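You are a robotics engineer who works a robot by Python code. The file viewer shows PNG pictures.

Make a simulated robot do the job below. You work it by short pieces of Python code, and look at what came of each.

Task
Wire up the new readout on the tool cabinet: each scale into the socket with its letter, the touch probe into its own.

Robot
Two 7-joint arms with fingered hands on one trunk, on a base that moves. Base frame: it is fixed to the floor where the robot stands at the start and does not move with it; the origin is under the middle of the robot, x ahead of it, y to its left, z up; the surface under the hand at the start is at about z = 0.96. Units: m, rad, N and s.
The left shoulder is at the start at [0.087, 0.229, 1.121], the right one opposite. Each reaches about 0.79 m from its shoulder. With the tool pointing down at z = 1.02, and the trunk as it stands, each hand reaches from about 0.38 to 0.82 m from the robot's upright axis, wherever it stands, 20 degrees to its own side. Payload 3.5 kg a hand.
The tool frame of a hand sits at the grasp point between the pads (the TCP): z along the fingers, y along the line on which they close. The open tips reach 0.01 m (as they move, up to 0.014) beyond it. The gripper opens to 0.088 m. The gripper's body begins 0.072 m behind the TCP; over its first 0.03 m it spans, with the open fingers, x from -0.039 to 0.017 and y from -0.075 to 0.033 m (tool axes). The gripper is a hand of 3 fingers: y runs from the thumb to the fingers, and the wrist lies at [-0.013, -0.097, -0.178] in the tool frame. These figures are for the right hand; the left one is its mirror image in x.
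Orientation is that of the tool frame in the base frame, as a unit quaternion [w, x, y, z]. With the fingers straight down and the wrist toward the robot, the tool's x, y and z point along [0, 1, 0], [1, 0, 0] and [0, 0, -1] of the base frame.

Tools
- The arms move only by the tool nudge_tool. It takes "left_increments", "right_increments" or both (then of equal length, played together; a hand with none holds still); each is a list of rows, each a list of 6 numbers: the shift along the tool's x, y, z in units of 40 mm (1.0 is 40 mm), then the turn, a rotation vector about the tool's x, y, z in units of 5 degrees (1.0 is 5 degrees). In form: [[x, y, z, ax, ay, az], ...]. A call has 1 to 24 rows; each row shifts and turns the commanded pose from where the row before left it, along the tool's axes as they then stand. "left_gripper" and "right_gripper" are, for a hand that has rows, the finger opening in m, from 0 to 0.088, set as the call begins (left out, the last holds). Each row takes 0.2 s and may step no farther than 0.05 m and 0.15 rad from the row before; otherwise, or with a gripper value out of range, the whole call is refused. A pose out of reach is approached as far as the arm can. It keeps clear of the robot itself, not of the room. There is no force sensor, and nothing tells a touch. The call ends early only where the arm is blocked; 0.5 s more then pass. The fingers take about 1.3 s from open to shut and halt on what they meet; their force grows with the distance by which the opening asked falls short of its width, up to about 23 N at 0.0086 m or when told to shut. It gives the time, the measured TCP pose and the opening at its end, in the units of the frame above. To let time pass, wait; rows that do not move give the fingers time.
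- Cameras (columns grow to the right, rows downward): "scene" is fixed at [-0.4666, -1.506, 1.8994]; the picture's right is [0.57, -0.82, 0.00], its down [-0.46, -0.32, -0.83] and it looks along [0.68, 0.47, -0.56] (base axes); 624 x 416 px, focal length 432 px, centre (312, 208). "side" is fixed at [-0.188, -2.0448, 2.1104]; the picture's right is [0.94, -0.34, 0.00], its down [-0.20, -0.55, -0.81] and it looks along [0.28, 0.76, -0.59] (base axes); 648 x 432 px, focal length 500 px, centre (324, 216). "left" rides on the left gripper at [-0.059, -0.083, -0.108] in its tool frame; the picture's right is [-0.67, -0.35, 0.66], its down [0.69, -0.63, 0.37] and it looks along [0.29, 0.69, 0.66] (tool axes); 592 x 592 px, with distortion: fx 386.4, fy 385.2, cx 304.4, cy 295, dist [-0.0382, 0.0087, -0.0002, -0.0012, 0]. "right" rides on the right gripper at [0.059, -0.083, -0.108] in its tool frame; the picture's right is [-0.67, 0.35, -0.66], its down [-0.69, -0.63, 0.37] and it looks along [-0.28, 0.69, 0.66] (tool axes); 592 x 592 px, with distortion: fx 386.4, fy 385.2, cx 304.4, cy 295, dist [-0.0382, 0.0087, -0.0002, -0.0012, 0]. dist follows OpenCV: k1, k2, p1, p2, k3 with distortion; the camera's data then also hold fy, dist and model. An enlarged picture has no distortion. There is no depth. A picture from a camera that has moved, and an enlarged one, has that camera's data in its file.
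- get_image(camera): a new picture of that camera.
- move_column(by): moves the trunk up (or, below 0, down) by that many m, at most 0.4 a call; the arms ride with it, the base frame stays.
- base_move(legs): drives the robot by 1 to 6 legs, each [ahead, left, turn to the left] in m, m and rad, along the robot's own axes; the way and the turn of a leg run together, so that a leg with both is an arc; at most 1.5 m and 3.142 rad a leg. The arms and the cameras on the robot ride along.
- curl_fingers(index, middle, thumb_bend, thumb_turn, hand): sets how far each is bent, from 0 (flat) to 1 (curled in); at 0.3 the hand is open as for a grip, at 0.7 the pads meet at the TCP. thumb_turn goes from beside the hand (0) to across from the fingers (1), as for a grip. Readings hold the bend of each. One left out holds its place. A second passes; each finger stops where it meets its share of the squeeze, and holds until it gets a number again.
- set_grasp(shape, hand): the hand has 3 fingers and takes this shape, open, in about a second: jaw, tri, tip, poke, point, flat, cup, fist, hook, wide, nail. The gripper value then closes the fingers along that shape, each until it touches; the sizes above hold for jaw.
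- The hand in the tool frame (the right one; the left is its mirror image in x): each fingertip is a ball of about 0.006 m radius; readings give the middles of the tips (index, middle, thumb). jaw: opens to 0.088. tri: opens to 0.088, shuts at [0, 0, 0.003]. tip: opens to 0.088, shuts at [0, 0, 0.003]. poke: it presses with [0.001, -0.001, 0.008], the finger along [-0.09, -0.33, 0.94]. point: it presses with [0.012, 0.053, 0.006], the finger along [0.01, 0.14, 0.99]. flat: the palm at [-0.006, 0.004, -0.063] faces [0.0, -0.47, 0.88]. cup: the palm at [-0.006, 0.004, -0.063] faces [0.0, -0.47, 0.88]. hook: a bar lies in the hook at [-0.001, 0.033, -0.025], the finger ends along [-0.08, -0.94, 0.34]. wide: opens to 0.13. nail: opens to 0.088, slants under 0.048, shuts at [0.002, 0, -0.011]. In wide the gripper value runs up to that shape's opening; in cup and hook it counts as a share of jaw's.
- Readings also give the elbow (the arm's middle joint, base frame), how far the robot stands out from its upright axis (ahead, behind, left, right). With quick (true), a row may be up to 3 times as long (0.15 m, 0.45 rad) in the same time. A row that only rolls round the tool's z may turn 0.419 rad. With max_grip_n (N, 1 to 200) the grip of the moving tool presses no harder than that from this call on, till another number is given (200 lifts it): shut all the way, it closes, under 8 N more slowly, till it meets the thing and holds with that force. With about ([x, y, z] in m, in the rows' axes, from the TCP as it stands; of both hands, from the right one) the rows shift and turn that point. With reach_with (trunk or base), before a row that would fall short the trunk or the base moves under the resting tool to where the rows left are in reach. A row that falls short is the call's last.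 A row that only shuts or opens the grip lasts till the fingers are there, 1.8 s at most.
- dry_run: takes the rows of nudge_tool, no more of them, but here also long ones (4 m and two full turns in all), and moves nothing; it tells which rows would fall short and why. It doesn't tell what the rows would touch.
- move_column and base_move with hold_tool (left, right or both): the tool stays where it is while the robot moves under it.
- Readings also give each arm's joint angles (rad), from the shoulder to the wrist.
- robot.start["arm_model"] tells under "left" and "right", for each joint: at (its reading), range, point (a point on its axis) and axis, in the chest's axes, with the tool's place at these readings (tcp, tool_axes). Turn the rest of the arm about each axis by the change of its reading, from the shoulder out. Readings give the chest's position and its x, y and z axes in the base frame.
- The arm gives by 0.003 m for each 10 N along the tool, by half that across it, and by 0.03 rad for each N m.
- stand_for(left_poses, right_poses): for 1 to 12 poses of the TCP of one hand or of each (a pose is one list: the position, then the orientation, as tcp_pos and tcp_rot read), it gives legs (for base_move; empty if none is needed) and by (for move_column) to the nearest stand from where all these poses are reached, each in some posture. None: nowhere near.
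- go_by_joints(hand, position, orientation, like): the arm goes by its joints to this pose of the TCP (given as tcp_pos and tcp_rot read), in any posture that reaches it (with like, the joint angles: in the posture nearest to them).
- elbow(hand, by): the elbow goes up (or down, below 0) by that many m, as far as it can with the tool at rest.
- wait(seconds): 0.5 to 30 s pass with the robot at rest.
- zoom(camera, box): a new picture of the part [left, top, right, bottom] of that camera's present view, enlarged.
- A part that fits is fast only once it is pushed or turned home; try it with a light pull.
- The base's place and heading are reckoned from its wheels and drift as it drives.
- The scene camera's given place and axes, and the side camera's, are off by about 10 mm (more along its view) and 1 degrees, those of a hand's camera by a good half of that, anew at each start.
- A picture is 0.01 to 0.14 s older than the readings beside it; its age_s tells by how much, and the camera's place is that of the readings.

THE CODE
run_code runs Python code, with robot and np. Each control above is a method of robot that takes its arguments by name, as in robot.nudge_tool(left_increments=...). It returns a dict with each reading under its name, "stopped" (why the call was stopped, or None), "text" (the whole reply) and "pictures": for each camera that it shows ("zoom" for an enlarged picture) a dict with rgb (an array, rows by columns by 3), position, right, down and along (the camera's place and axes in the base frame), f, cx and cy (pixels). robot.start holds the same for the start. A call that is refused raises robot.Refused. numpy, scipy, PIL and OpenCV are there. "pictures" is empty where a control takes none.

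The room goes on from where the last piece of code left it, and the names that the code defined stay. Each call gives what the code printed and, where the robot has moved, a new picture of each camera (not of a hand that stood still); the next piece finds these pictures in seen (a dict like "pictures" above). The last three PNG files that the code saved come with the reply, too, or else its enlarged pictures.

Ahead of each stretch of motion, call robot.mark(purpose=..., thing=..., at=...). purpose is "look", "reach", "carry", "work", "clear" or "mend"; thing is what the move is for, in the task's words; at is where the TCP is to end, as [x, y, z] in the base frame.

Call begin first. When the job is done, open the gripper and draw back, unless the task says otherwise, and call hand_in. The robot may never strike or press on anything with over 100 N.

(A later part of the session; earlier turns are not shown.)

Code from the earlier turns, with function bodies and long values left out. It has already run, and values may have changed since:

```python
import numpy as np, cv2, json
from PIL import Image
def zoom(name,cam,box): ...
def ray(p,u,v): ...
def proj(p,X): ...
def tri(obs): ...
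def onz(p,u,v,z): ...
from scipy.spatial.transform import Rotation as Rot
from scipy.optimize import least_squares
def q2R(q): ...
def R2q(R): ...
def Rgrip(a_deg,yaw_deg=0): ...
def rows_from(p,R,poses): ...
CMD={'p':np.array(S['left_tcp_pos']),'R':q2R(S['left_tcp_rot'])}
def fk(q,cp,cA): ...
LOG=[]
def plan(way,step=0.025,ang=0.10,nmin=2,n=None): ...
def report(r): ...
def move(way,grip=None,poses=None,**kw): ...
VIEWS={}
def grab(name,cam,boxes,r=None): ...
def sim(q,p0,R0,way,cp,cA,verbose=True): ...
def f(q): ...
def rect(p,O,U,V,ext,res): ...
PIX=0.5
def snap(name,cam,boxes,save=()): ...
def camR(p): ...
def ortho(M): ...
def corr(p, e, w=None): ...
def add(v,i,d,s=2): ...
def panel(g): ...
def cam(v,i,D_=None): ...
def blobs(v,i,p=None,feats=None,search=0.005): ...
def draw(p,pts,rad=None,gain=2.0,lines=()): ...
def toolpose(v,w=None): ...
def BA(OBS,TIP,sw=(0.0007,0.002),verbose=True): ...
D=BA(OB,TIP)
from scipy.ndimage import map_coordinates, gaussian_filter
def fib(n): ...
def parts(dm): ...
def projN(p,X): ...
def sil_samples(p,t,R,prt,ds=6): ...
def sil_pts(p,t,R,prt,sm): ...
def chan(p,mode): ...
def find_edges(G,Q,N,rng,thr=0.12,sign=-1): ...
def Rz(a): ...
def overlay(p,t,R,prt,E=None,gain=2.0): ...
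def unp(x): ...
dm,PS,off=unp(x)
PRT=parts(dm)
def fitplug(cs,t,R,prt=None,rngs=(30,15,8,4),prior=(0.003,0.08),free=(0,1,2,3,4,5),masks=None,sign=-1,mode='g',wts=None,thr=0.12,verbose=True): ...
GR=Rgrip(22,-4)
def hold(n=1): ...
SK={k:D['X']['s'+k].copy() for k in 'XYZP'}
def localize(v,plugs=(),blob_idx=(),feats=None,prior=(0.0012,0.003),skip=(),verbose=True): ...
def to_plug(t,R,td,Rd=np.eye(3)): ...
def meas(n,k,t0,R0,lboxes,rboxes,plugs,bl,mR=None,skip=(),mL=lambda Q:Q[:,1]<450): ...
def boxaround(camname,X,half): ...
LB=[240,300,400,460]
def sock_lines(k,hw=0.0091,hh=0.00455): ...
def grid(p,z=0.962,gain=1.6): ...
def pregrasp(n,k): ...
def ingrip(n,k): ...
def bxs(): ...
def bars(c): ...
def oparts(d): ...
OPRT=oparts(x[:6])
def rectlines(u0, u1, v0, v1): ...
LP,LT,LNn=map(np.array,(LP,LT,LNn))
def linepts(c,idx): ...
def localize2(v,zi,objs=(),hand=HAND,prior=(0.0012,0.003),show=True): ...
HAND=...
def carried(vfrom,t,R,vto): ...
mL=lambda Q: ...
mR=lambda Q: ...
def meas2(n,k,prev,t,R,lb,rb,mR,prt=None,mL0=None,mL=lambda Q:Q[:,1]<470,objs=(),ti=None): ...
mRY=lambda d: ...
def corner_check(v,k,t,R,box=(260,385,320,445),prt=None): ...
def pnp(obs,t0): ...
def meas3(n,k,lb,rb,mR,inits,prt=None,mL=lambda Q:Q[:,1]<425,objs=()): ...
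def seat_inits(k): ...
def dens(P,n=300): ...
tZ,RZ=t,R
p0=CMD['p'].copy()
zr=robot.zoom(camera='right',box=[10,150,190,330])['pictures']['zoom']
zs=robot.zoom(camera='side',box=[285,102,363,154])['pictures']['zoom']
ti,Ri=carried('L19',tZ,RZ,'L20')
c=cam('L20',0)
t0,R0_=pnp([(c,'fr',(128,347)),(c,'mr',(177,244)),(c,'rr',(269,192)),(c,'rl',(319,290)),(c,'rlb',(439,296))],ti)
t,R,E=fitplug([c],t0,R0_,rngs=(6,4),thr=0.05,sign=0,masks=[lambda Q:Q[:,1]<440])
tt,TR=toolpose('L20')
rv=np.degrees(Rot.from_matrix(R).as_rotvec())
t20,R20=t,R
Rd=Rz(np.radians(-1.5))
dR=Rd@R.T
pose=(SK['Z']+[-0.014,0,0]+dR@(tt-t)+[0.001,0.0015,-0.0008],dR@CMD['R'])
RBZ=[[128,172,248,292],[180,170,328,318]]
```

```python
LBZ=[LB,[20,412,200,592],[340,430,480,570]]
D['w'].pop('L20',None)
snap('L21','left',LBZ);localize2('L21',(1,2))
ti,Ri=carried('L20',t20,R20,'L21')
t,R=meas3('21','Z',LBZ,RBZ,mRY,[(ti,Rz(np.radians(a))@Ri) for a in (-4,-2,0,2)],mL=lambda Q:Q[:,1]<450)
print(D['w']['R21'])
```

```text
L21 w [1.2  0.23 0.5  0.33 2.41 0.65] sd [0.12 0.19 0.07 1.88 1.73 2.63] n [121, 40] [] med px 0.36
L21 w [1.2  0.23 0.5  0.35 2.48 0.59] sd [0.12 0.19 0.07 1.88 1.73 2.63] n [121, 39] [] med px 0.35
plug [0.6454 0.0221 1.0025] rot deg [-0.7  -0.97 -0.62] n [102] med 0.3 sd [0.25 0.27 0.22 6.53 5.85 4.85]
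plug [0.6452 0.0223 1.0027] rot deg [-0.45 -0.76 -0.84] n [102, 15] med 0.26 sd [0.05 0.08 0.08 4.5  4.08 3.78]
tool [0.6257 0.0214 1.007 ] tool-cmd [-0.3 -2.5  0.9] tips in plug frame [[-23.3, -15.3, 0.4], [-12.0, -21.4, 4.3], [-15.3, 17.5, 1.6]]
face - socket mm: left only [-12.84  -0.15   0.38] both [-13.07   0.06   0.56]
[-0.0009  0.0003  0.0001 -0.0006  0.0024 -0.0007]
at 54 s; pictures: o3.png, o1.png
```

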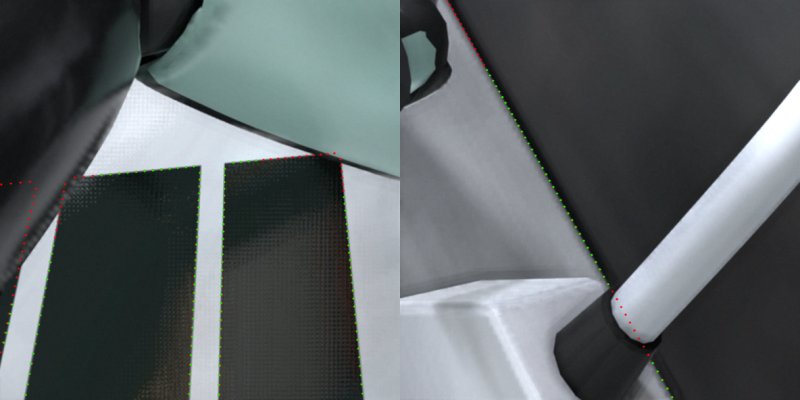

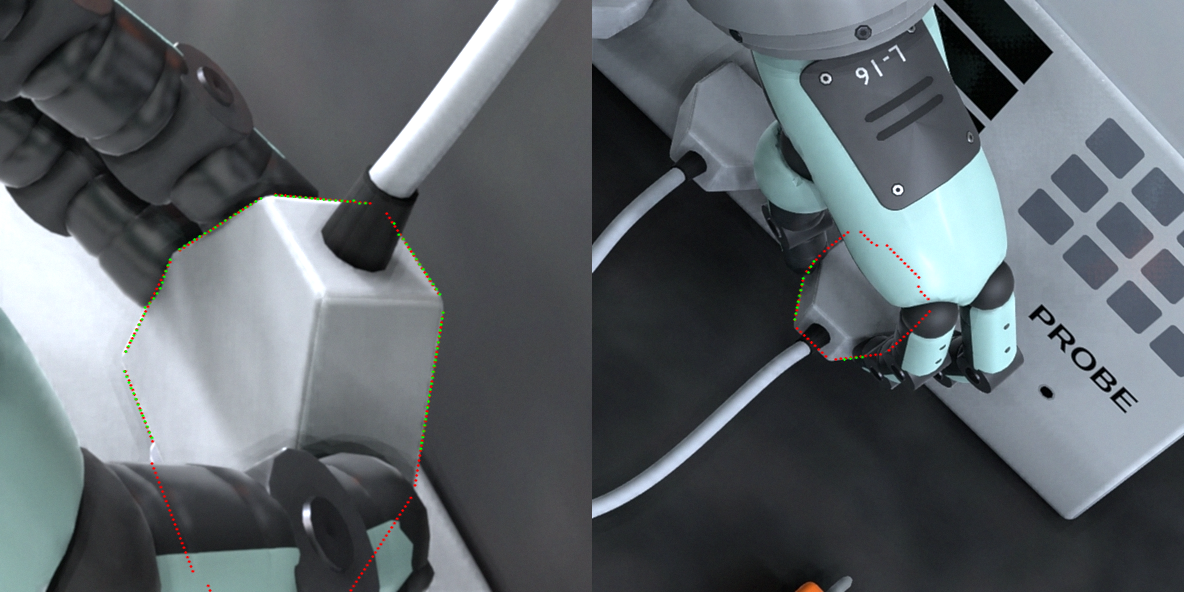

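```python
Rd=Rz(np.radians(-1))
r=move([to_plug(t,R,SK['Z']+[-0.0083,0.0001,0],Rd)],n=2)
t,R=meas3('22','Z',LBZ,RBZ,mRY,[(SK['Z']+[-0.0083,0,0],Rz(np.radians(a))) for a in (-3,-1,1)],mL=lambda Q:Q[:,1]<450)
corner_check('L22','Z',t,R)
```

```text
t 54.8 stopped None tcp [0.6297 0.0225 1.0062] err mm [-1.2 -1.5  0.4] rot err deg [-0.34 -0.08  0.07] w 0.0181
 elbow [0.3799, 0.3224, 1.142] q [1.745, 0.773, -1.203, 1.236, 2.32, -1.187, -0.71] chest [0.0346, 0.0006, 1.0973] [0.9788, 0.0, -0.2046] base [-0.0029, -0.0013, 0.002]
 tips rel [[-4.1, -14.0, -4.0], [7.1, -20.3, -0.1], [4.3, 18.6, -3.1]] bend [0.62, 0.58, 0.6, 1.0]
L22 w [ 1.45 -2.24  0.13 -0.21  0.15  0.16] sd [0.21 0.32 0.13 2.68 2.93 2.66] n [15, 34] [] med px 0.03
plug [0.65   0.0214 1.0004] rot deg [-0.58 -0.24 -0.63] n [103] med 0.24 sd [0.24 0.27 0.22 6.57 5.75 4.58]
plug [0.6494 0.022  1.0009] rot deg [ 0.11  0.26 -1.09] n [102, 16] med 0.28 sd [0.04 0.08 0.08 4.65 4.3  3.75]
tool [0.6304 0.0206 1.005 ] tool-cmd [-0.4 -3.4 -0.8] tips in plug frame [[-22.8, -15.8, 0.0], [-11.5, -21.9, 4.0], [-15.0, 17.0, 1.0]]
face - socket mm: left only [-8.24 -0.88 -1.78] both [-8.81 -0.29 -1.28]
[124.1491 422.1353] px/mm y [ 7.043  19.5249] z [-21.8944   0.4393]
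at 55 s; pictures: scene, left, side, o1.png
```

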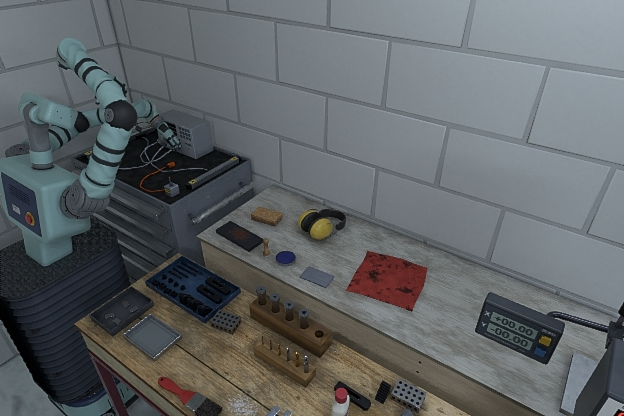

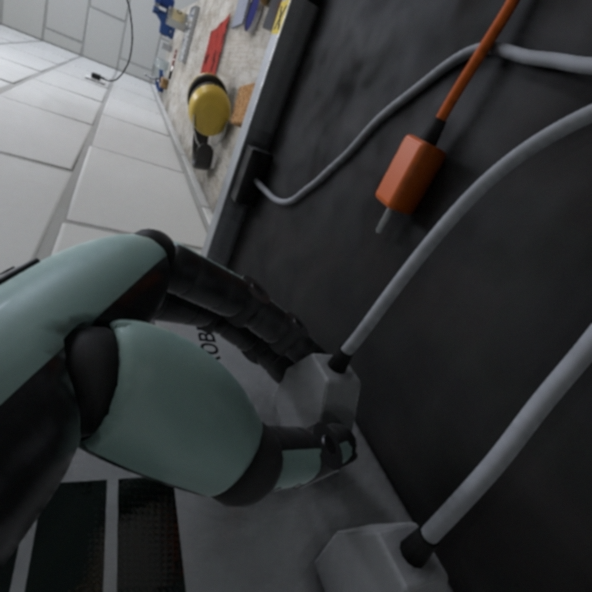

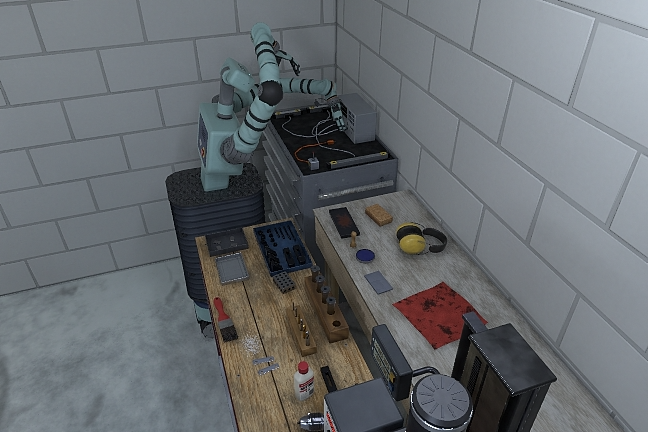

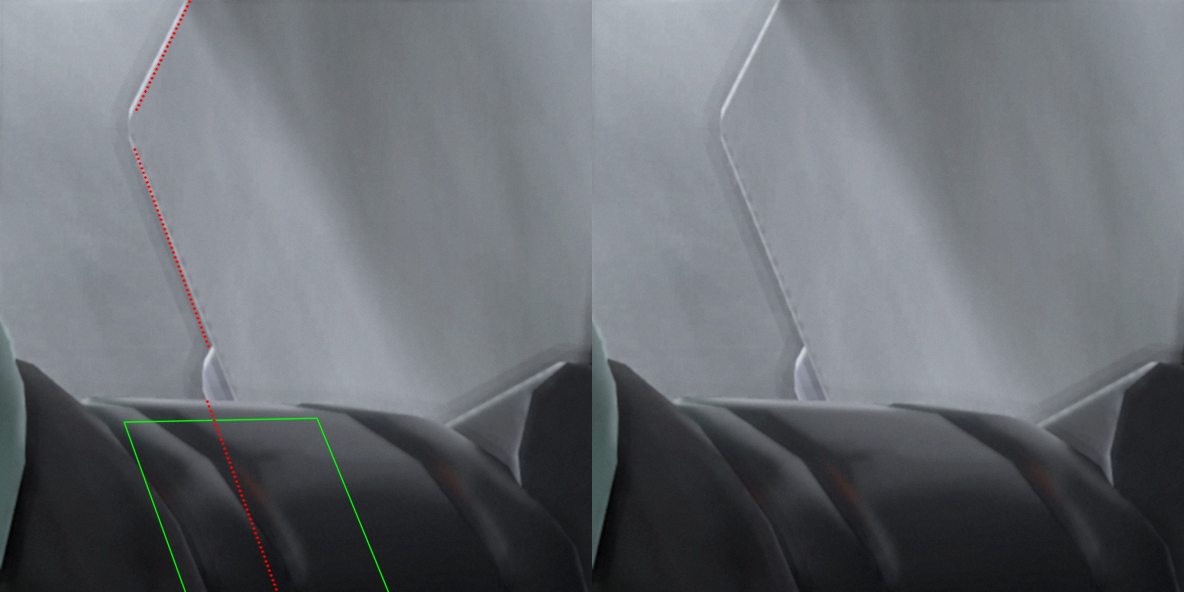

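```python
import inspect
def localize2(v,zi,objs=(),hand=HAND,prior=(0.0012,0.003),show=True):
    Vw=VIEWS[v];w=np.zeros(6);e=D['e'][Vw['cam']];Gs={i:chan(Vw['z'][i],'g') for i in set(zi)|{o[0] for o in objs}}
    for rng in (10,7,4,2.5,1.5,1):
        cf=corr(Vw['full'],e,w);uv=np.array([proj(cf,X) for X in LP]);vis=np.array([cv2.pointPolygonTest(hand,(float(a),float(b)),True)<-(rng if rng>3 else 0) for a,b in uv]);LL=[];EE=[]
        for i in zi:
            c=corr(Vw['z'][i],e,w);idx=np.where(vis)[0];Q,N=linepts(c,idx);E,ok=find_edges(Gs[i],Q,N,max(3,rng*c['f']/386),0.2,1);LL.append((idx[ok],E[ok]))
        for i,(t,R),prt in objs:
            c=corr(Vw['z'][i],e,w);sm=sil_samples(c,t,R,prt);Q,N=sil_pts(c,t,R,prt,sm);E,ok=find_edges(Gs[i],Q,N,max(3,rng*c['f']/386),0.06);EE.append((sm[ok],E[ok]))
        def res(w):
            k=3 if rng>3 else 1
            r=[w[:3]/prior[0],k*w[3:]/prior[1]]
            for i,(idx,E) in zip(zi,LL):
                if len(idx): Q,N=linepts(corr(Vw['z'][i],e,w),idx);r.append(((Q-E)*N).sum(1)/3)
            for (i,(t,R),prt),(sm,E) in zip(objs,EE):
                if len(sm): Q,N=sil_pts(corr(Vw['z'][i],e,w),t,R,prt,sm);r.append(((Q-E)*N).sum(1)/3)
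            r=np.concatenate(r);f=max(0.5,rng/3);r[6:]=np.sign(r[6:])*f*np.sqrt(np.log1p((r[6:]/f)**2));return r
        s=least_squares(res,w,x_scale=0.001);w=s.x
    D['w'][v]=w
    print(v,'w',(w*1000).round(2),'sd',(np.sqrt(np.diag(np.linalg.inv(s.jac.T@s.jac)))*1000).round(2),'n',[len(l[0]) for l in LL],[len(l[0]) for l in EE],'med px',(np.median(np.abs(s.fun[6:]))*3).round(2))
    if show:
        ims=[]
        for i,(idx,E) in zip(zi,LL):
            c=corr(Vw['z'][i],e,w);im=np.clip(c['rgb']*2.0,0,255).astype(np.uint8)
            for q in linepts(c,np.arange(len(LP)))[0]:
                if np.abs(q).max()<2000: cv2.circle(im,tuple(int(x*16) for x in q-PIX),16,(255,0,0),-1,cv2.LINE_AA,4)
            for q in E: cv2.circle(im,tuple(int(x*16) for x in q-PIX),16,(0,255,0),-1,cv2.LINE_AA,4)
            ims.append(im)
        for (i,(t,R),prt),(sm,E) in zip(objs,EE): ims.append(overlay(corr(Vw['z'][i],e,w),t,R,prt,E))
        Image.fromarray(np.hstack([cv2.resize(i_,(400,400),interpolation=cv2.INTER_AREA) for i_ in ims])).save('o3.png')
t,R=meas3('22','Z',LBZ,RBZ,mRY,[(SK['Z']+[-0.0083,0,0],Rz(np.radians(a))) for a in (-3,-1,1)],mL=lambda Q:Q[:,1]<450)
localize2('L22',(1,2))
```

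```text
L22 w [ 0.41 -1.5   1.31  0.76  1.57 -0.48] sd [0.14 0.25 0.08 2.17 1.96 2.78] n [106, 35] [] med px 0.44
plug [0.6489 0.0221 1.0015] rot deg [-0.54 -0.16 -0.66] n [102] med 0.27 sd [0.25 0.27 0.23 6.68 5.87 4.62]
plug [0.6489 0.0221 1.0015] rot deg [-0.53 -0.18 -0.67] n [102, 16] med 0.3 sd [0.05 0.07 0.08 4.86 4.22 3.3 ]
tool [0.6294 0.0213 1.0062] tool-cmd [-1.5 -2.7  0.4] tips in plug frame [[-23.5, -15.1, 0.5], [-12.3, -21.2, 4.4], [-15.4, 17.6, 1.8]]
face - socket mm: left only [-9.27 -0.16 -0.64] both [-9.29 -0.15 -0.62]
L22 w [ 0.41 -1.5   1.31  0.76  1.57 -0.48] sd [0.14 0.25 0.08 2.17 1.96 2.78] n [106, 35] [] med px 0.44
at 55 s; pictures: o1.png, o3.png
```

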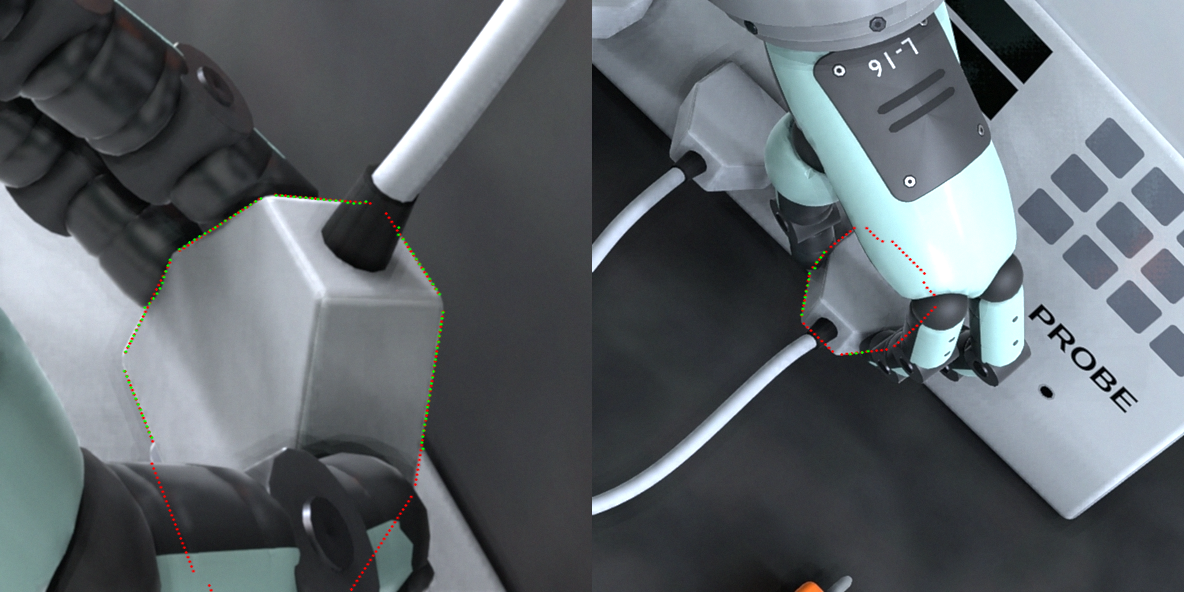

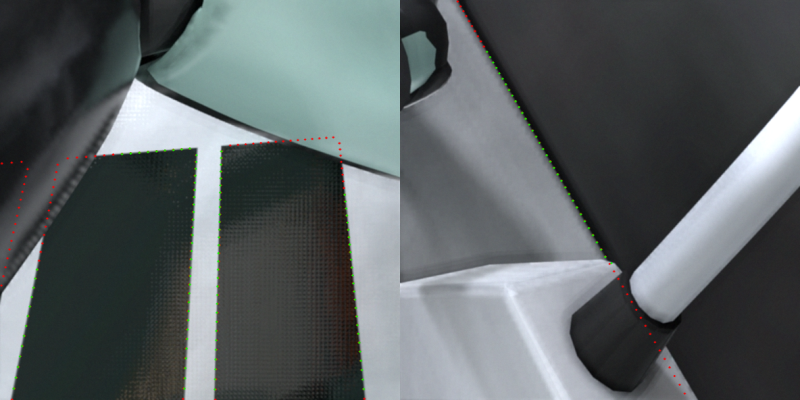

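```python
tgt=SK['Z']+[0,0.0001,0.0001]
NEUT=to_plug(t,R,tgt,Rz(np.radians(-0.7)))
robot.mark(purpose='work',thing="Z scale's plug into socket Z",at=[float(v) for v in NEUT[0]])
PUSH=[(-0.0078,0,0,0),(-0.0058,0,0,0),(-0.0035,0.0002,0,0),(-0.001,0.0009,-0.0003,-0.7),(0.0015,0.0017,-0.0008,-1.5),(0.004,0.0025,-0.0013,-2.3),(0.006,0.0032,-0.0017,-3),(0.007,0.0035,-0.0019,-3.3)]
poses=[(NEUT[0]+d[:3],Rz(np.radians(d[3]))@NEUT[1]) for d in PUSH]
r=move(None,poses=poses)
LBZ=[LB,[30,412,210,592],[340,400,480,540]]
t,R=meas3('23','Z',LBZ,RBZ,mRY,seat_inits('Z'))
```

```text
t 56.8 stopped None tcp [0.6404 0.0239 1.007 ] err mm [-6.8 -3.8  2.3] rot err deg [ 0.3   0.27 -0.62] w 0.0181
 elbow [0.3884, 0.3023, 1.1379] q [1.751, 0.695, -1.168, 1.059, 2.409, -1.321, -0.826] chest [0.0307, -0.0009, 1.0976] [0.9796, 0.0001, -0.2011] base [-0.003, -0.0013, 0.002]
 tips rel [[-3.7, -16.9, -3.3], [5.6, -20.7, -0.5], [0.7, 17.7, -4.4]] bend [0.59, 0.57, 0.6, 1.0]
L23 w [ 1.16  0.    0.82 -0.02  2.89 -0.77] sd [0.13 1.2  0.09 2.31 1.84 2.54] n [83, 42] [] med px 0.6
plug [0.6582 0.0226 1.0022] rot deg [-0.97  1.62  2.25] n [106] med 0.35 sd [0.24 0.33 0.25 6.98 6.36 5.14]
plug [0.6585 0.0222 1.0019] rot deg [-1.3   1.24  2.46] n [106, 16] med 0.33 sd [0.05 0.08 0.08 4.82 4.14 3.71]
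tool [0.641  0.023  1.0081] tool-cmd [-6.2 -4.8  3.4] tips in plug frame [[-22.0, -15.3, 2.1], [-12.9, -19.5, 4.9], [-16.1, 19.1, 1.9]]
face - socket mm: left only [-0.    0.34  0.11] both [ 0.3  -0.05 -0.18]
at 57 s; pictures: scene, left, side, o1.png
```

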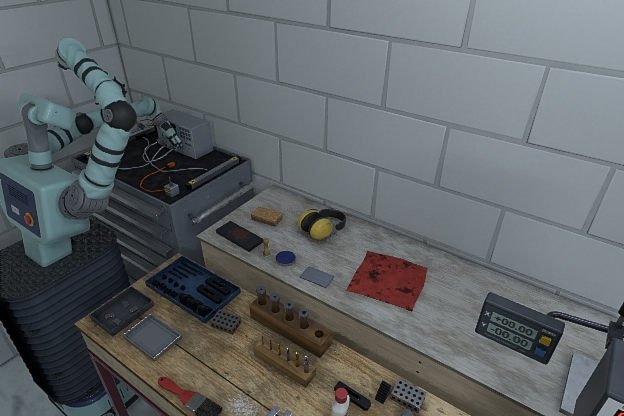

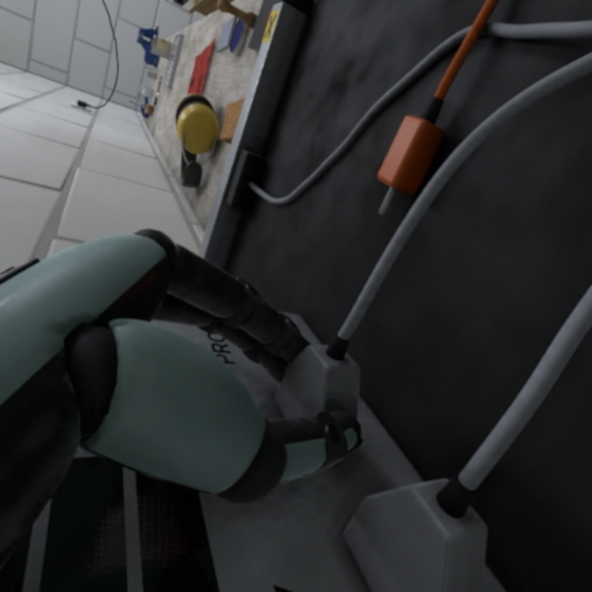

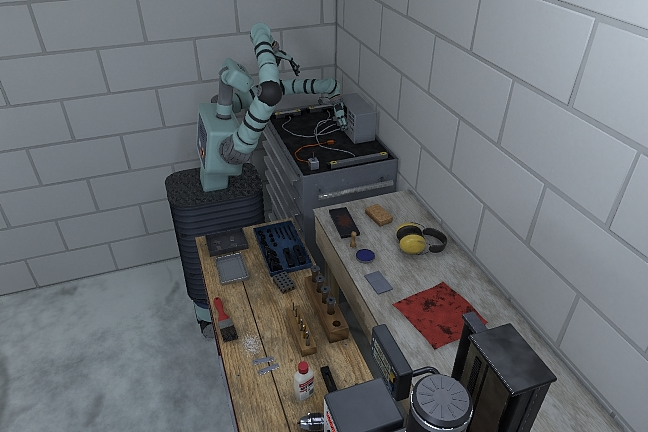

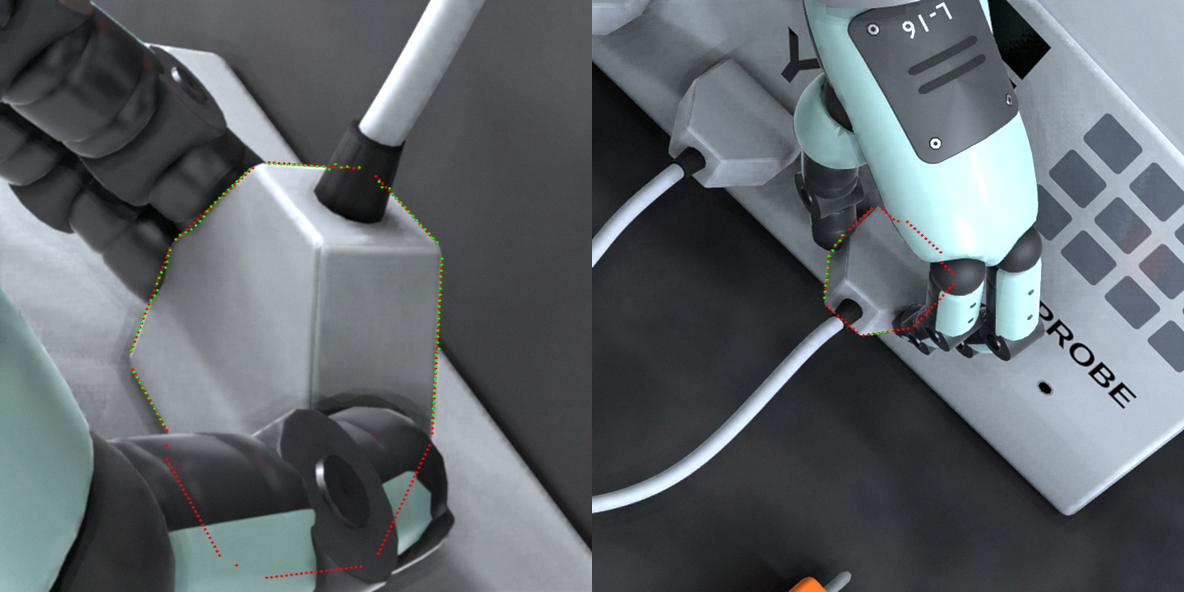

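```python
p0=CMD['p'].copy();R0=CMD['R'].copy()
poses=[(p0+np.array(d),R0) for d in ([0.0004,0.0012,-0.0003],[0.0004,0.0013,-0.0003],[-0.003,-0.0002,0.0007],[-0.006,-0.0017,0.0015],[-0.0085,-0.0027,0.002],[-0.0098,-0.003,0.0022])]
r=move(None,poses=poses)
t,R=meas3('24','Z',LBZ,RBZ,mRY,seat_inits('Z'))
zr=corr(robot.zoom(camera='right',box=[90,230,230,370])['pictures']['zoom'],D['e']['right'],D['w']['R24'])
Image.fromarray(grid(zr)).save('o2.png')
```

```text
t 58.5 stopped None tcp [0.6396 0.0241 1.0071] err mm [ 2.2 -0.6  0.2] rot err deg [ 0.3   0.05 -0.03] w 0.0171
 elbow [0.3862, 0.3089, 1.1403] q [1.749, 0.723, -1.173, 1.126, 2.379, -1.288, -0.789] chest [0.0361, -0.0002, 1.0977] [0.9786, 0.0001, -0.2057] base [-0.0027, -0.0013, 0.002]
 tips rel [[-6.0, -14.1, -5.2], [7.4, -20.9, 0.2], [3.7, 17.3, -3.5]] bend [0.61, 0.58, 0.6, 1.0]
L24 w [ 1.39  0.    0.76  0.77  2.79 -1.02] sd [0.13 1.2  0.08 2.24 1.81 2.65] n [92, 38] [] med px 0.54
plug [0.6583 0.0225 1.0022] rot deg [-0.08  0.31 -1.15] n [98] med 0.25 sd [0.26 0.35 0.28 7.82 6.47 4.83]
plug [0.6582 0.0227 1.0024] rot deg [ 0.21  0.5  -1.25] n [98, 16] med 0.32 sd [0.06 0.1  0.1  5.06 4.6  4.51]
tool [0.6391 0.0236 1.0077] tool-cmd [ 1.7 -1.1  0.8] tips in plug frame [[-24.8, -13.8, -0.1], [-11.3, -20.3, 5.5], [-15.8, 17.8, 1.6]]
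face - socket mm: left only [0.12 0.25 0.07] both [-0.06  0.5   0.24]
at 59 s; pictures: scene, side, o1.png, o2.png
```

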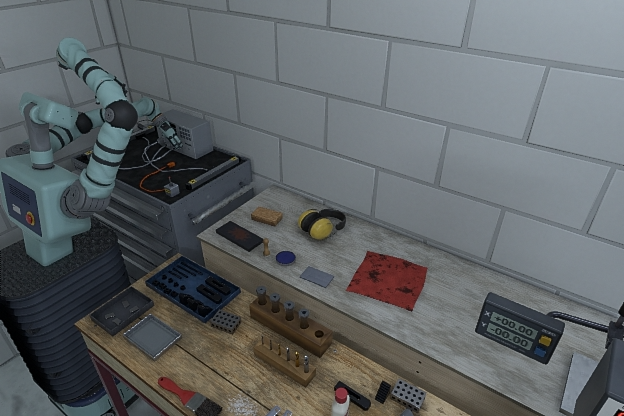

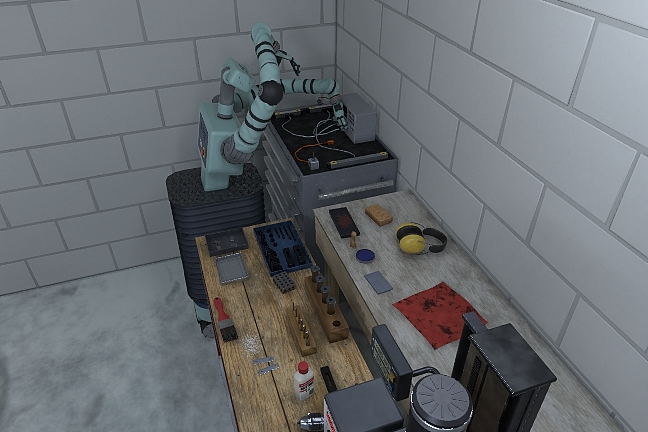

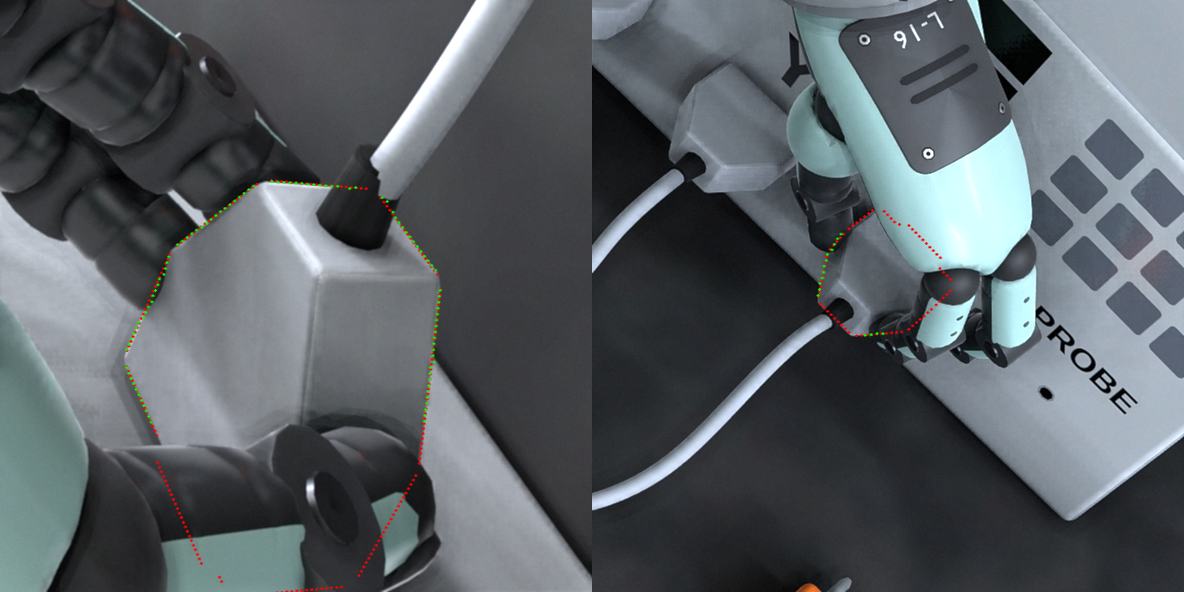

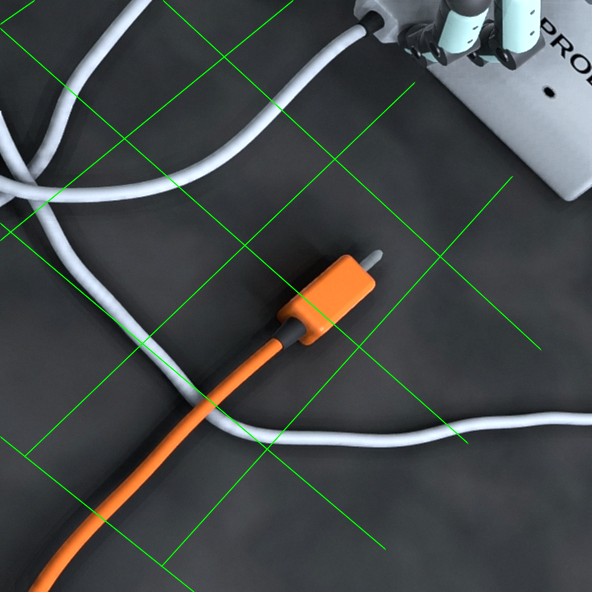

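```python
snap('R25','right',[[95,135,185,225],[150,195,230,275],[140,270,200,330],[180,170,328,318]]);localize('R25',(),(0,1,3),skip=('mZ','mY','mX'))
ims=[]
for k,i in (('X',0),('Y',0),('Z',1)):
    c_=cam('R25',i);uv=proj(c_,SK[k]+[-0.032,0,0]);sc=c_['f']/(386*592/120)
    t_,R_,E=fitplug([c_],SK[k]+[0.0004,0,0],np.eye(3),rngs=(10,8,6,4),free=(0,5),thr=0.05,sign=-1,masks=[lambda Q:mRY((Q-uv)/sc)]);print(k,(t_-SK[k])*1000)
    ims.append(overlay(c_,t_,R_,PRT,E[0],2))
Image.fromarray(np.hstack(ims[1:])).save('o1.png')
snap('L25','left',LBZ+[[340,110,470,240]]);localize2('L25',(1,2),show=False)
zs=corr(robot.zoom(camera='side',box=[312,128,348,152])['pictures']['zoom'],D['e']['side'])
cs=[cam('L25',3),cam('R25',2),zs]
tip0=onz(cs[1],*proj(cs[1],onz(zr,380,252,0.9677)),0.9677);rear0=onz(zr,280,345,0.9677);ax=(tip0-rear0)/np.linalg.norm(tip0-rear0);print(tip0,rear0)
def chan(p,mode):
    im=p['rgb'].astype(float)
    return gaussian_filter(np.sqrt(im.mean(2)) if mode=='g' else np.sqrt(im.max(2)),1.0)
t_,R_,E=fitplug(cs,tip0-0.0141*ax,Rz(np.arctan2(ax[1],ax[0])),OPRT,rngs=(24,14,8,5,4),mode='m',thr=0.12);PS['P']=(t_,R_)
Image.fromarray(np.hstack([overlay(cs[j],t_,R_,OPRT,E[j],1.5) for j in (0,1)])).save('o2.png')
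```

```text
R25 w [ 0.27  0.96  1.35  0.74 -0.08  0.13] sd [0.93 0.82 0.64 1.19 1.66 2.25] [('sP', [0.1, 0.3]), ('sP', [-0.2, -0.1]), ('k00', [0.1, -0.2]), ('k01', [0.0, -0.1]), ('k10', [0.1, -0.1]), ('k11', [0.1, 0.0]), ('k12', [0.1, 0.0]), ('k20', [0.0, 0.0]), ('k21', [-0.0, -0.1]), ('k22', [-0.1, 0.0]), ('k30', [-0.1, -0.1]), ('k31', [-0.1, 0.1]), ('k32', [-0.1, 0.0])] edge med 
plug [0.6585 0.1384 1.0021] rot deg [ 0.    0.   -0.77] n [21] med 0.22 sd [0.12 3.66]
X [0.2807 0.     0.    ]
plug [0.6587 0.0803 1.0021] rot deg [0.   0.   0.17] n [21] med 0.24 sd [0.14 3.87]
Y [0.5357 0.     0.    ]
plug [0.6582 0.0222 1.0021] rot deg [ 0.    0.   -2.89] n [11] med 0.24 sd [0.17 4.29]
Z [-0.001  0.     0.   ]
L25 w [ 1.4   0.    0.76  0.76  2.79 -0.99] sd [0.13 1.2  0.08 2.24 1.81 2.65] n [92, 38] [] med px 0.55
[ 0.5801 -0.033   0.9677] [ 0.5276 -0.0302  0.9677]
plug [ 0.5667 -0.0323  0.9677] rot deg [ 0.03  0.93 -4.54] n [167, 90, 49] med 0.33 sd [0.02 0.03 0.03 7.54 1.84 1.95]
at 59 s; pictures: o1.png, o2.png
```

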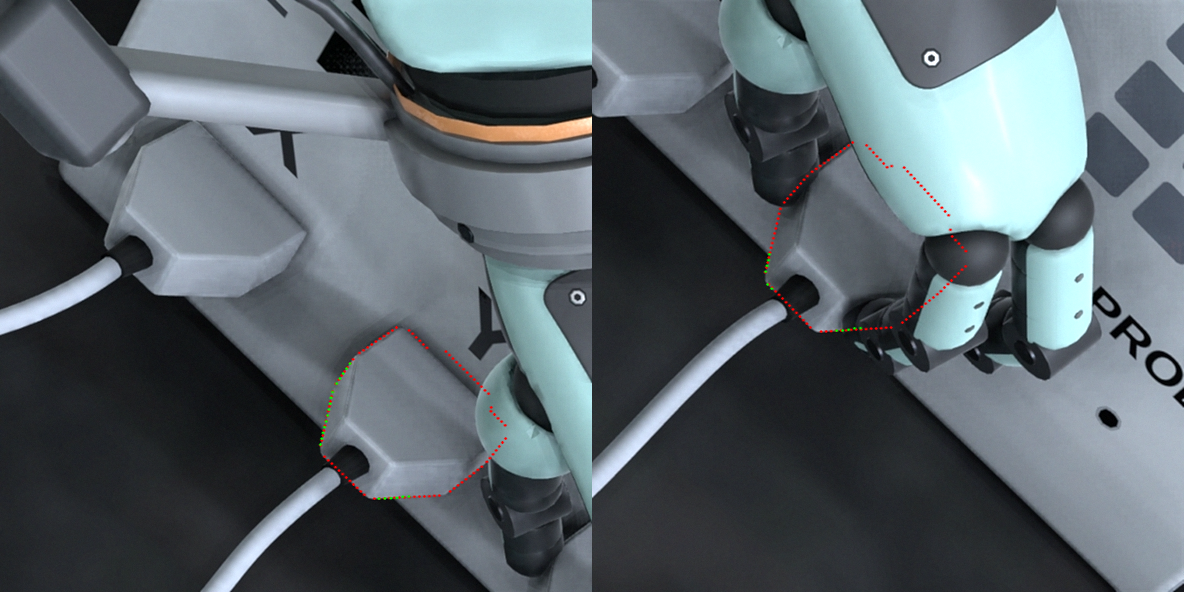

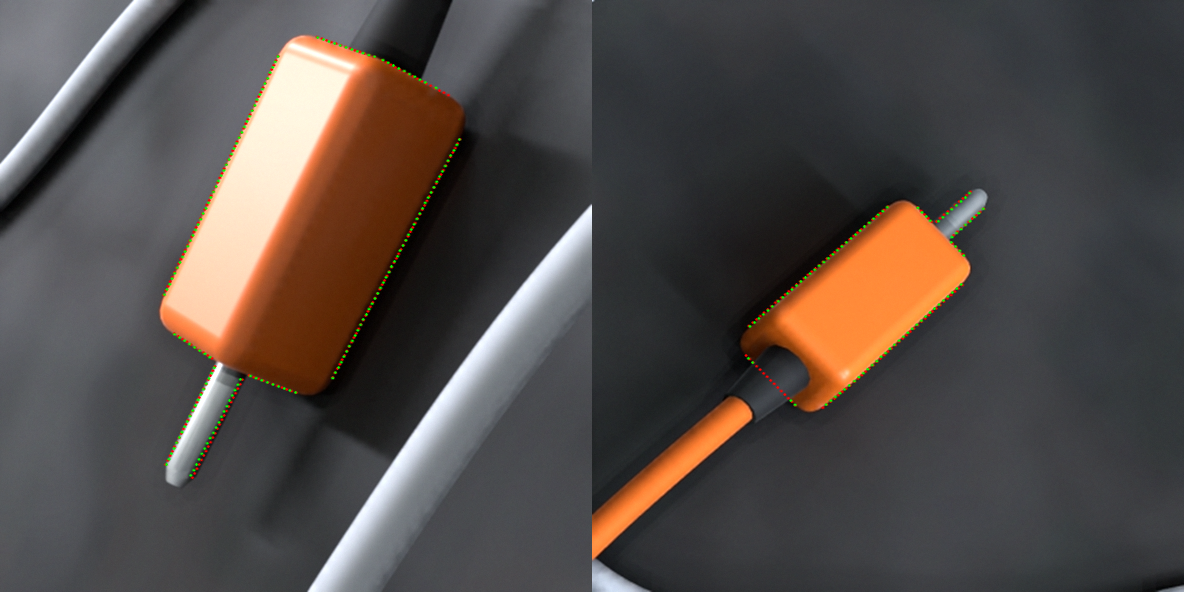

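```python
p0=CMD['p'].copy();R0=CMD['R'].copy()
robot.mark(purpose='work',thing="Z scale's plug into socket Z",at=[float(v) for v in p0+[0.004,0,0]])
r=move(None,poses=[(p0+np.array(d),R0) for d in ([0.004,0.001,-0.0007],[0.008,0.0024,-0.0016],[0.008,0.0024,-0.0016],[0.004,0.0008,-0.0006])])
p0=CMD['p'].copy()
robot.mark(purpose='clear',thing="Z scale's plug",at=[float(v) for v in p0+[-0.014,0,0.028]])
r=move(None,poses=hold(3)+plan([(p0+[-0.014,0,0.028],R0)],n=4),grip=0.041)
GP=Rgrip(20,-8.5);tp=PS['P'][0]+PS['P'][1]@np.array([-0.0172,0,0])+[0.0003,0.0013,0.0012]
robot.mark(purpose='reach',thing="touch probe's plug",at=[float(v) for v in tp])
r=move([((0.575,-0.02,1.028),GP),(tp+[0,0,0.025],GP),(tp,GP)],step=0.015,grip=0.032)
def pregraspP(n,t0,R0):
    v='L'+n;snap(v,'left',[LB]);c=cam(v,0);t,R,E=fitplug([c],t0,R0,OPRT,rngs=(30,20,12,6,4),thr=0.12,mode='m',masks=[lambda Q:Q[:,1]<470],prior=(0.002,0.04))
    tt,TR=toolpose(v);tips=tt+np.array(LOG[-1]['left_fingertips'])@TR.T
    print('tool in plug frame',((tt-t)@R*1000).round(1),'tips',((tips-t)@R*1000).round(1).tolist())
    Image.fromarray(np.hstack([overlay(c,t,R,OPRT,E[0],2),np.clip(robot.zoom(camera='right',box=[90,170,250,330])['pictures']['zoom']['rgb']*1.5,0,255).astype(np.uint8)])).save('o1.png')
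    return t,R
t,R=pregraspP('26',*PS['P'])
```

```text
t 59.9 stopped None tcp [0.6378 0.0222 1.009 ] err mm [-3.6 -3.3  2.7] rot err deg [ 0.33  0.16 -0.14] w 0.0172
 elbow [0.3853, 0.3082, 1.1402] q [1.749, 0.71, -1.168, 1.103, 2.384, -1.302, -0.796] chest [0.0332, -0.001, 1.0981] [0.9793, 0.0, -0.2023] base [-0.003, -0.0013, 0.002]
 tips rel [[-5.6, -12.5, -4.3], [7.3, -19.4, 0.8], [-2.5, 16.7, -4.1]] bend [0.63, 0.59, 0.61, 0.98]
t 62.8 stopped None tcp [0.6251 0.024  1.0376] err mm [-2.3 -1.5  3.3] rot err deg [ 0.28 -0.08 -0.03] w 0.0418
 elbow [0.384, 0.3182, 1.1562] q [1.817, 0.771, -1.194, 1.183, 2.424, -1.306, -0.73] chest [0.0342, -0.0004, 1.0944] [0.978, 0.0, -0.2086] base [-0.0029, -0.0013, 0.002]
 tips rel [[-8.8, -26.2, -3.4], [5.6, -28.6, 0.8], [5.9, 27.5, -2.8]] bend [0.51, 0.51, 0.53, 1.0]
t 65.6 stopped None tcp [ 0.5487 -0.0314  0.9723] err mm [-1.2 -1.8  3.1] rot err deg [-0.22  0.03 -0.16] w 0.0311
 elbow [0.3772, 0.3275, 1.1501] q [1.784, 0.798, -1.332, 1.611, 2.056, -0.963, -0.431] chest [0.0344, -0.0005, 1.0959] [0.9786, 0.0, -0.2056] base [-0.0029, -0.0013, 0.002]
 tips rel [[-6.7, -21.1, -5.1], [6.1, -23.3, 0.2], [4.6, 22.9, -2.7]] bend [0.56, 0.55, 0.57, 1.0]
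plug [ 0.5658 -0.0331  0.9684] rot deg [-0.55  0.58 -3.99] n [89] med 0.1 sd [ 0.11  0.11  0.09 11.36  4.35  4.27]
tool in plug frame [-18.7  -0.8   4. ] tips [[-23.9, -22.2, -1.3], [-11.0, -23.6, 4.1], [-15.6, 22.3, 1.6]]
at 66 s; pictures: scene, left, side, o1.png
```

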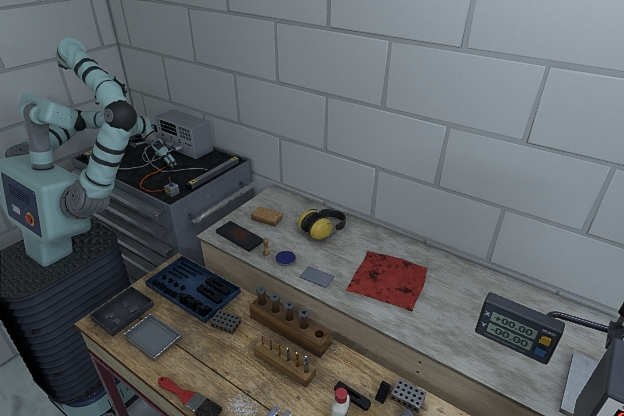

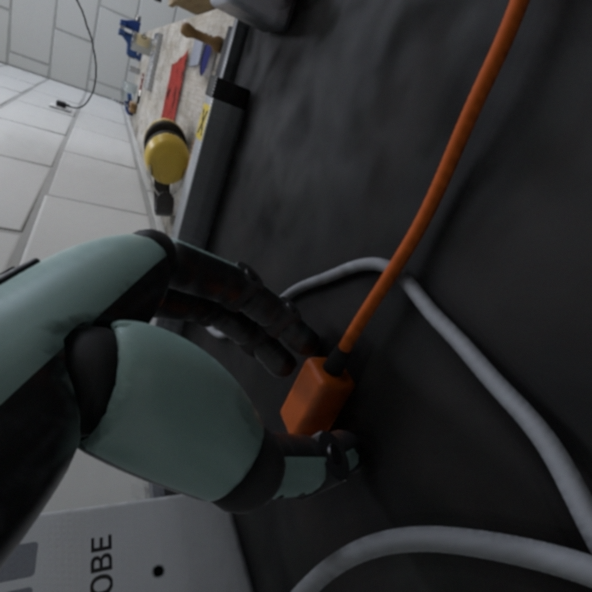

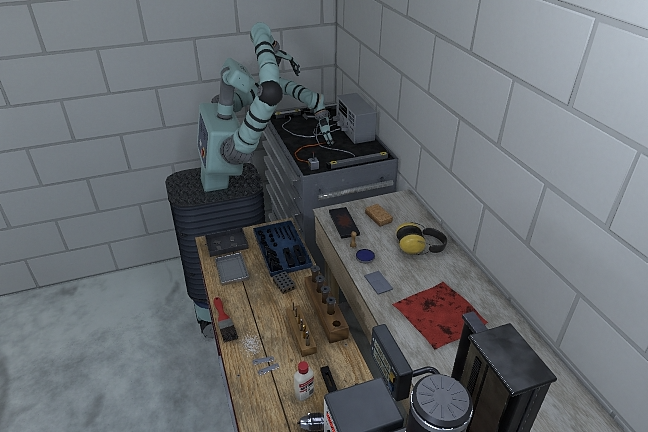

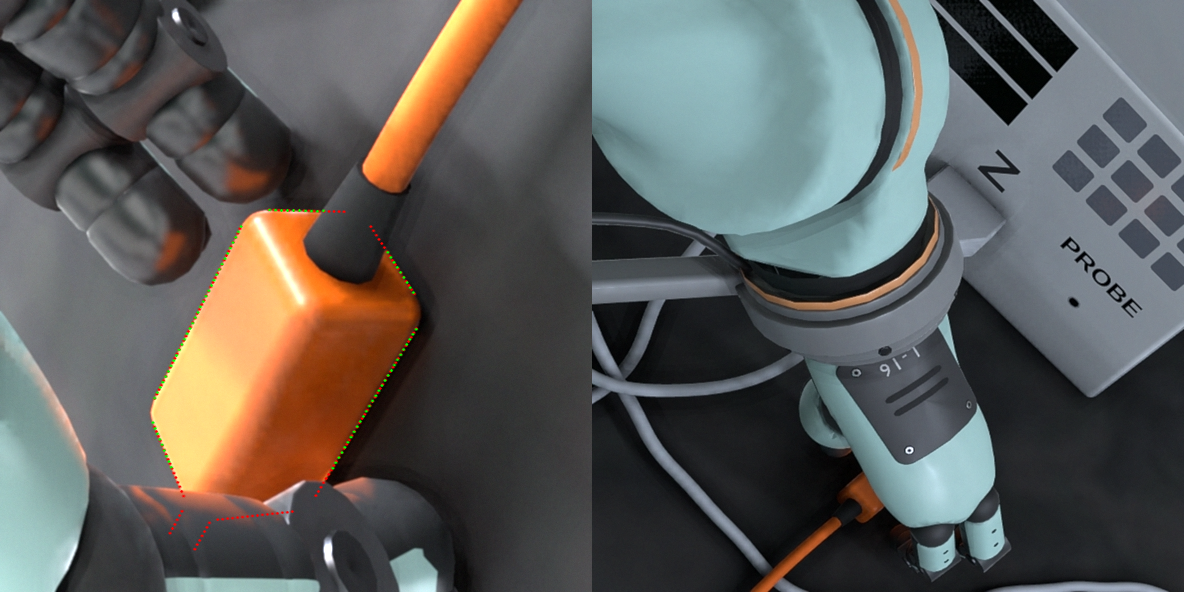

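```python
r=move(None,poses=hold(1),grip=0.0)
t,R=pregraspP('27',t,R)
```

```text
t 67.1 stopped None tcp [ 0.548  -0.0327  0.9725] err mm [-1.9 -3.1  3.3] rot err deg [-0.23  0.15 -0.05] w 0.0114
 elbow [0.3792, 0.3245, 1.1477] q [1.784, 0.796, -1.33, 1.609, 2.059, -0.962, -0.431] chest [0.0342, -0.0006, 1.0972] [0.9787, 0.0001, -0.2052] base [-0.0029, -0.0013, 0.002]
 tips rel [[-5.0, -10.9, -5.1], [8.3, -13.6, -2.1], [3.1, 14.0, -2.2]] bend [0.63, 0.64, 0.63, 1.0]
plug [ 0.5656 -0.034   0.9657] rot deg [-0.85  3.73 -5.61] n [76] med 0.22 sd [ 0.15  0.22  0.18 15.43  7.99  7.8 ]
tool in plug frame [-19.5  -1.2   5.7] tips [[-23.1, -12.4, 0.1], [-9.8, -13.9, 4.0], [-17.6, 13.1, 3.9]]
at 67 s; pictures: scene, left, side, o1.png
```

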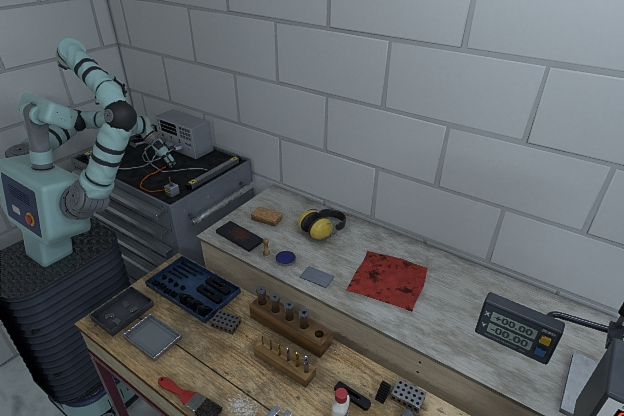

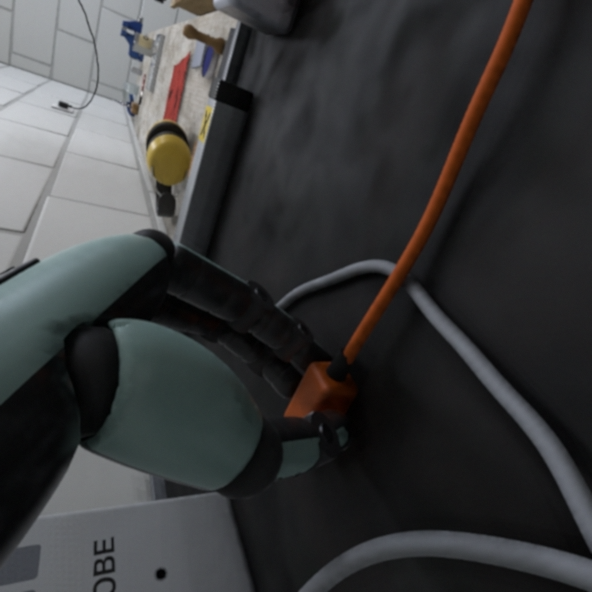

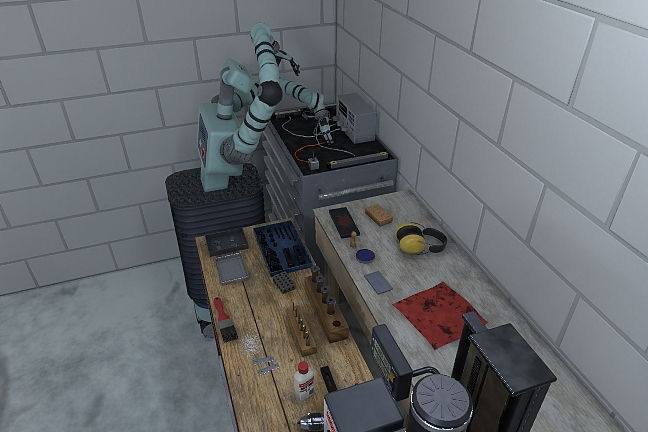

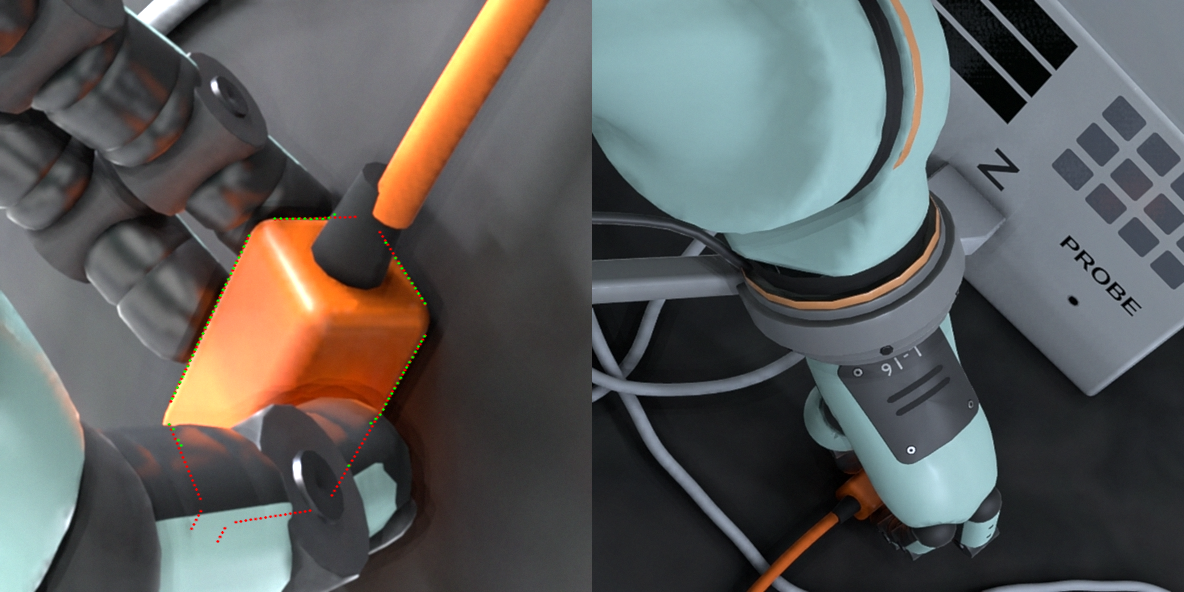

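```python
t27,R27=t,R
tt,TR=toolpose('L27');Rc=Rot.from_rotvec(np.radians([0,2.5,-5.3])).as_matrix();dR=Rc.T
pose=(SK['P']+[-0.025,0,0]+dR@(tt-t)+[0.001,0.002,-0.0012],dR@CMD['R']);print(pose[0])
robot.mark(purpose='carry',thing="touch probe's plug",at=[float(v) for v in pose[0]+[0.025,0,0]])
p0=CMD['p'].copy()
r=move([(p0+[0.003,0,0.014],GP),(p0+[0.03,-0.002,0.033],pose[1]),pose],step=0.01)
a=robot.zoom(camera='side',box=[324,116,360,140])['pictures']['zoom'];b=robot.zoom(camera='scene',box=[160,132,205,162])['pictures']['zoom']
Image.fromarray(np.clip(np.vstack([a['rgb'][:,:624],b['rgb']])*1.5,0,255).astype(np.uint8)).save('o2.png')
Image.fromarray(np.clip(np.hstack([robot.zoom(camera='left',box=LB)['pictures']['zoom']['rgb'],robot.zoom(camera='right',box=[150,200,250,300])['pictures']['zoom']['rgb']])*1.6,0,255).astype(np.uint8)).save('o1.png')
```

```text
[ 0.6149 -0.0348  1.007 ]
t 70.5 stopped None tcp [ 0.6149 -0.0366  1.0073] err mm [ 0.  -1.8  0.3] rot err deg [ 0.2   0.23 -0.22] w 0.0083
 elbow [0.3858, 0.2933, 1.1578] q [1.84, 0.686, -1.29, 1.309, 2.117, -1.065, -0.49] chest [0.0356, 0.0005, 1.0965] [0.9785, 0.0, -0.2064] base [-0.0029, -0.0013, 0.002]
 tips rel [[-2.9, -8.4, -5.3], [8.3, -10.4, 0.1], [1.0, 12.9, -1.8]] bend [0.66, 0.67, 0.63, 1.0]
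at 71 s; pictures: scene, left, side, o2.png, o1.png
```

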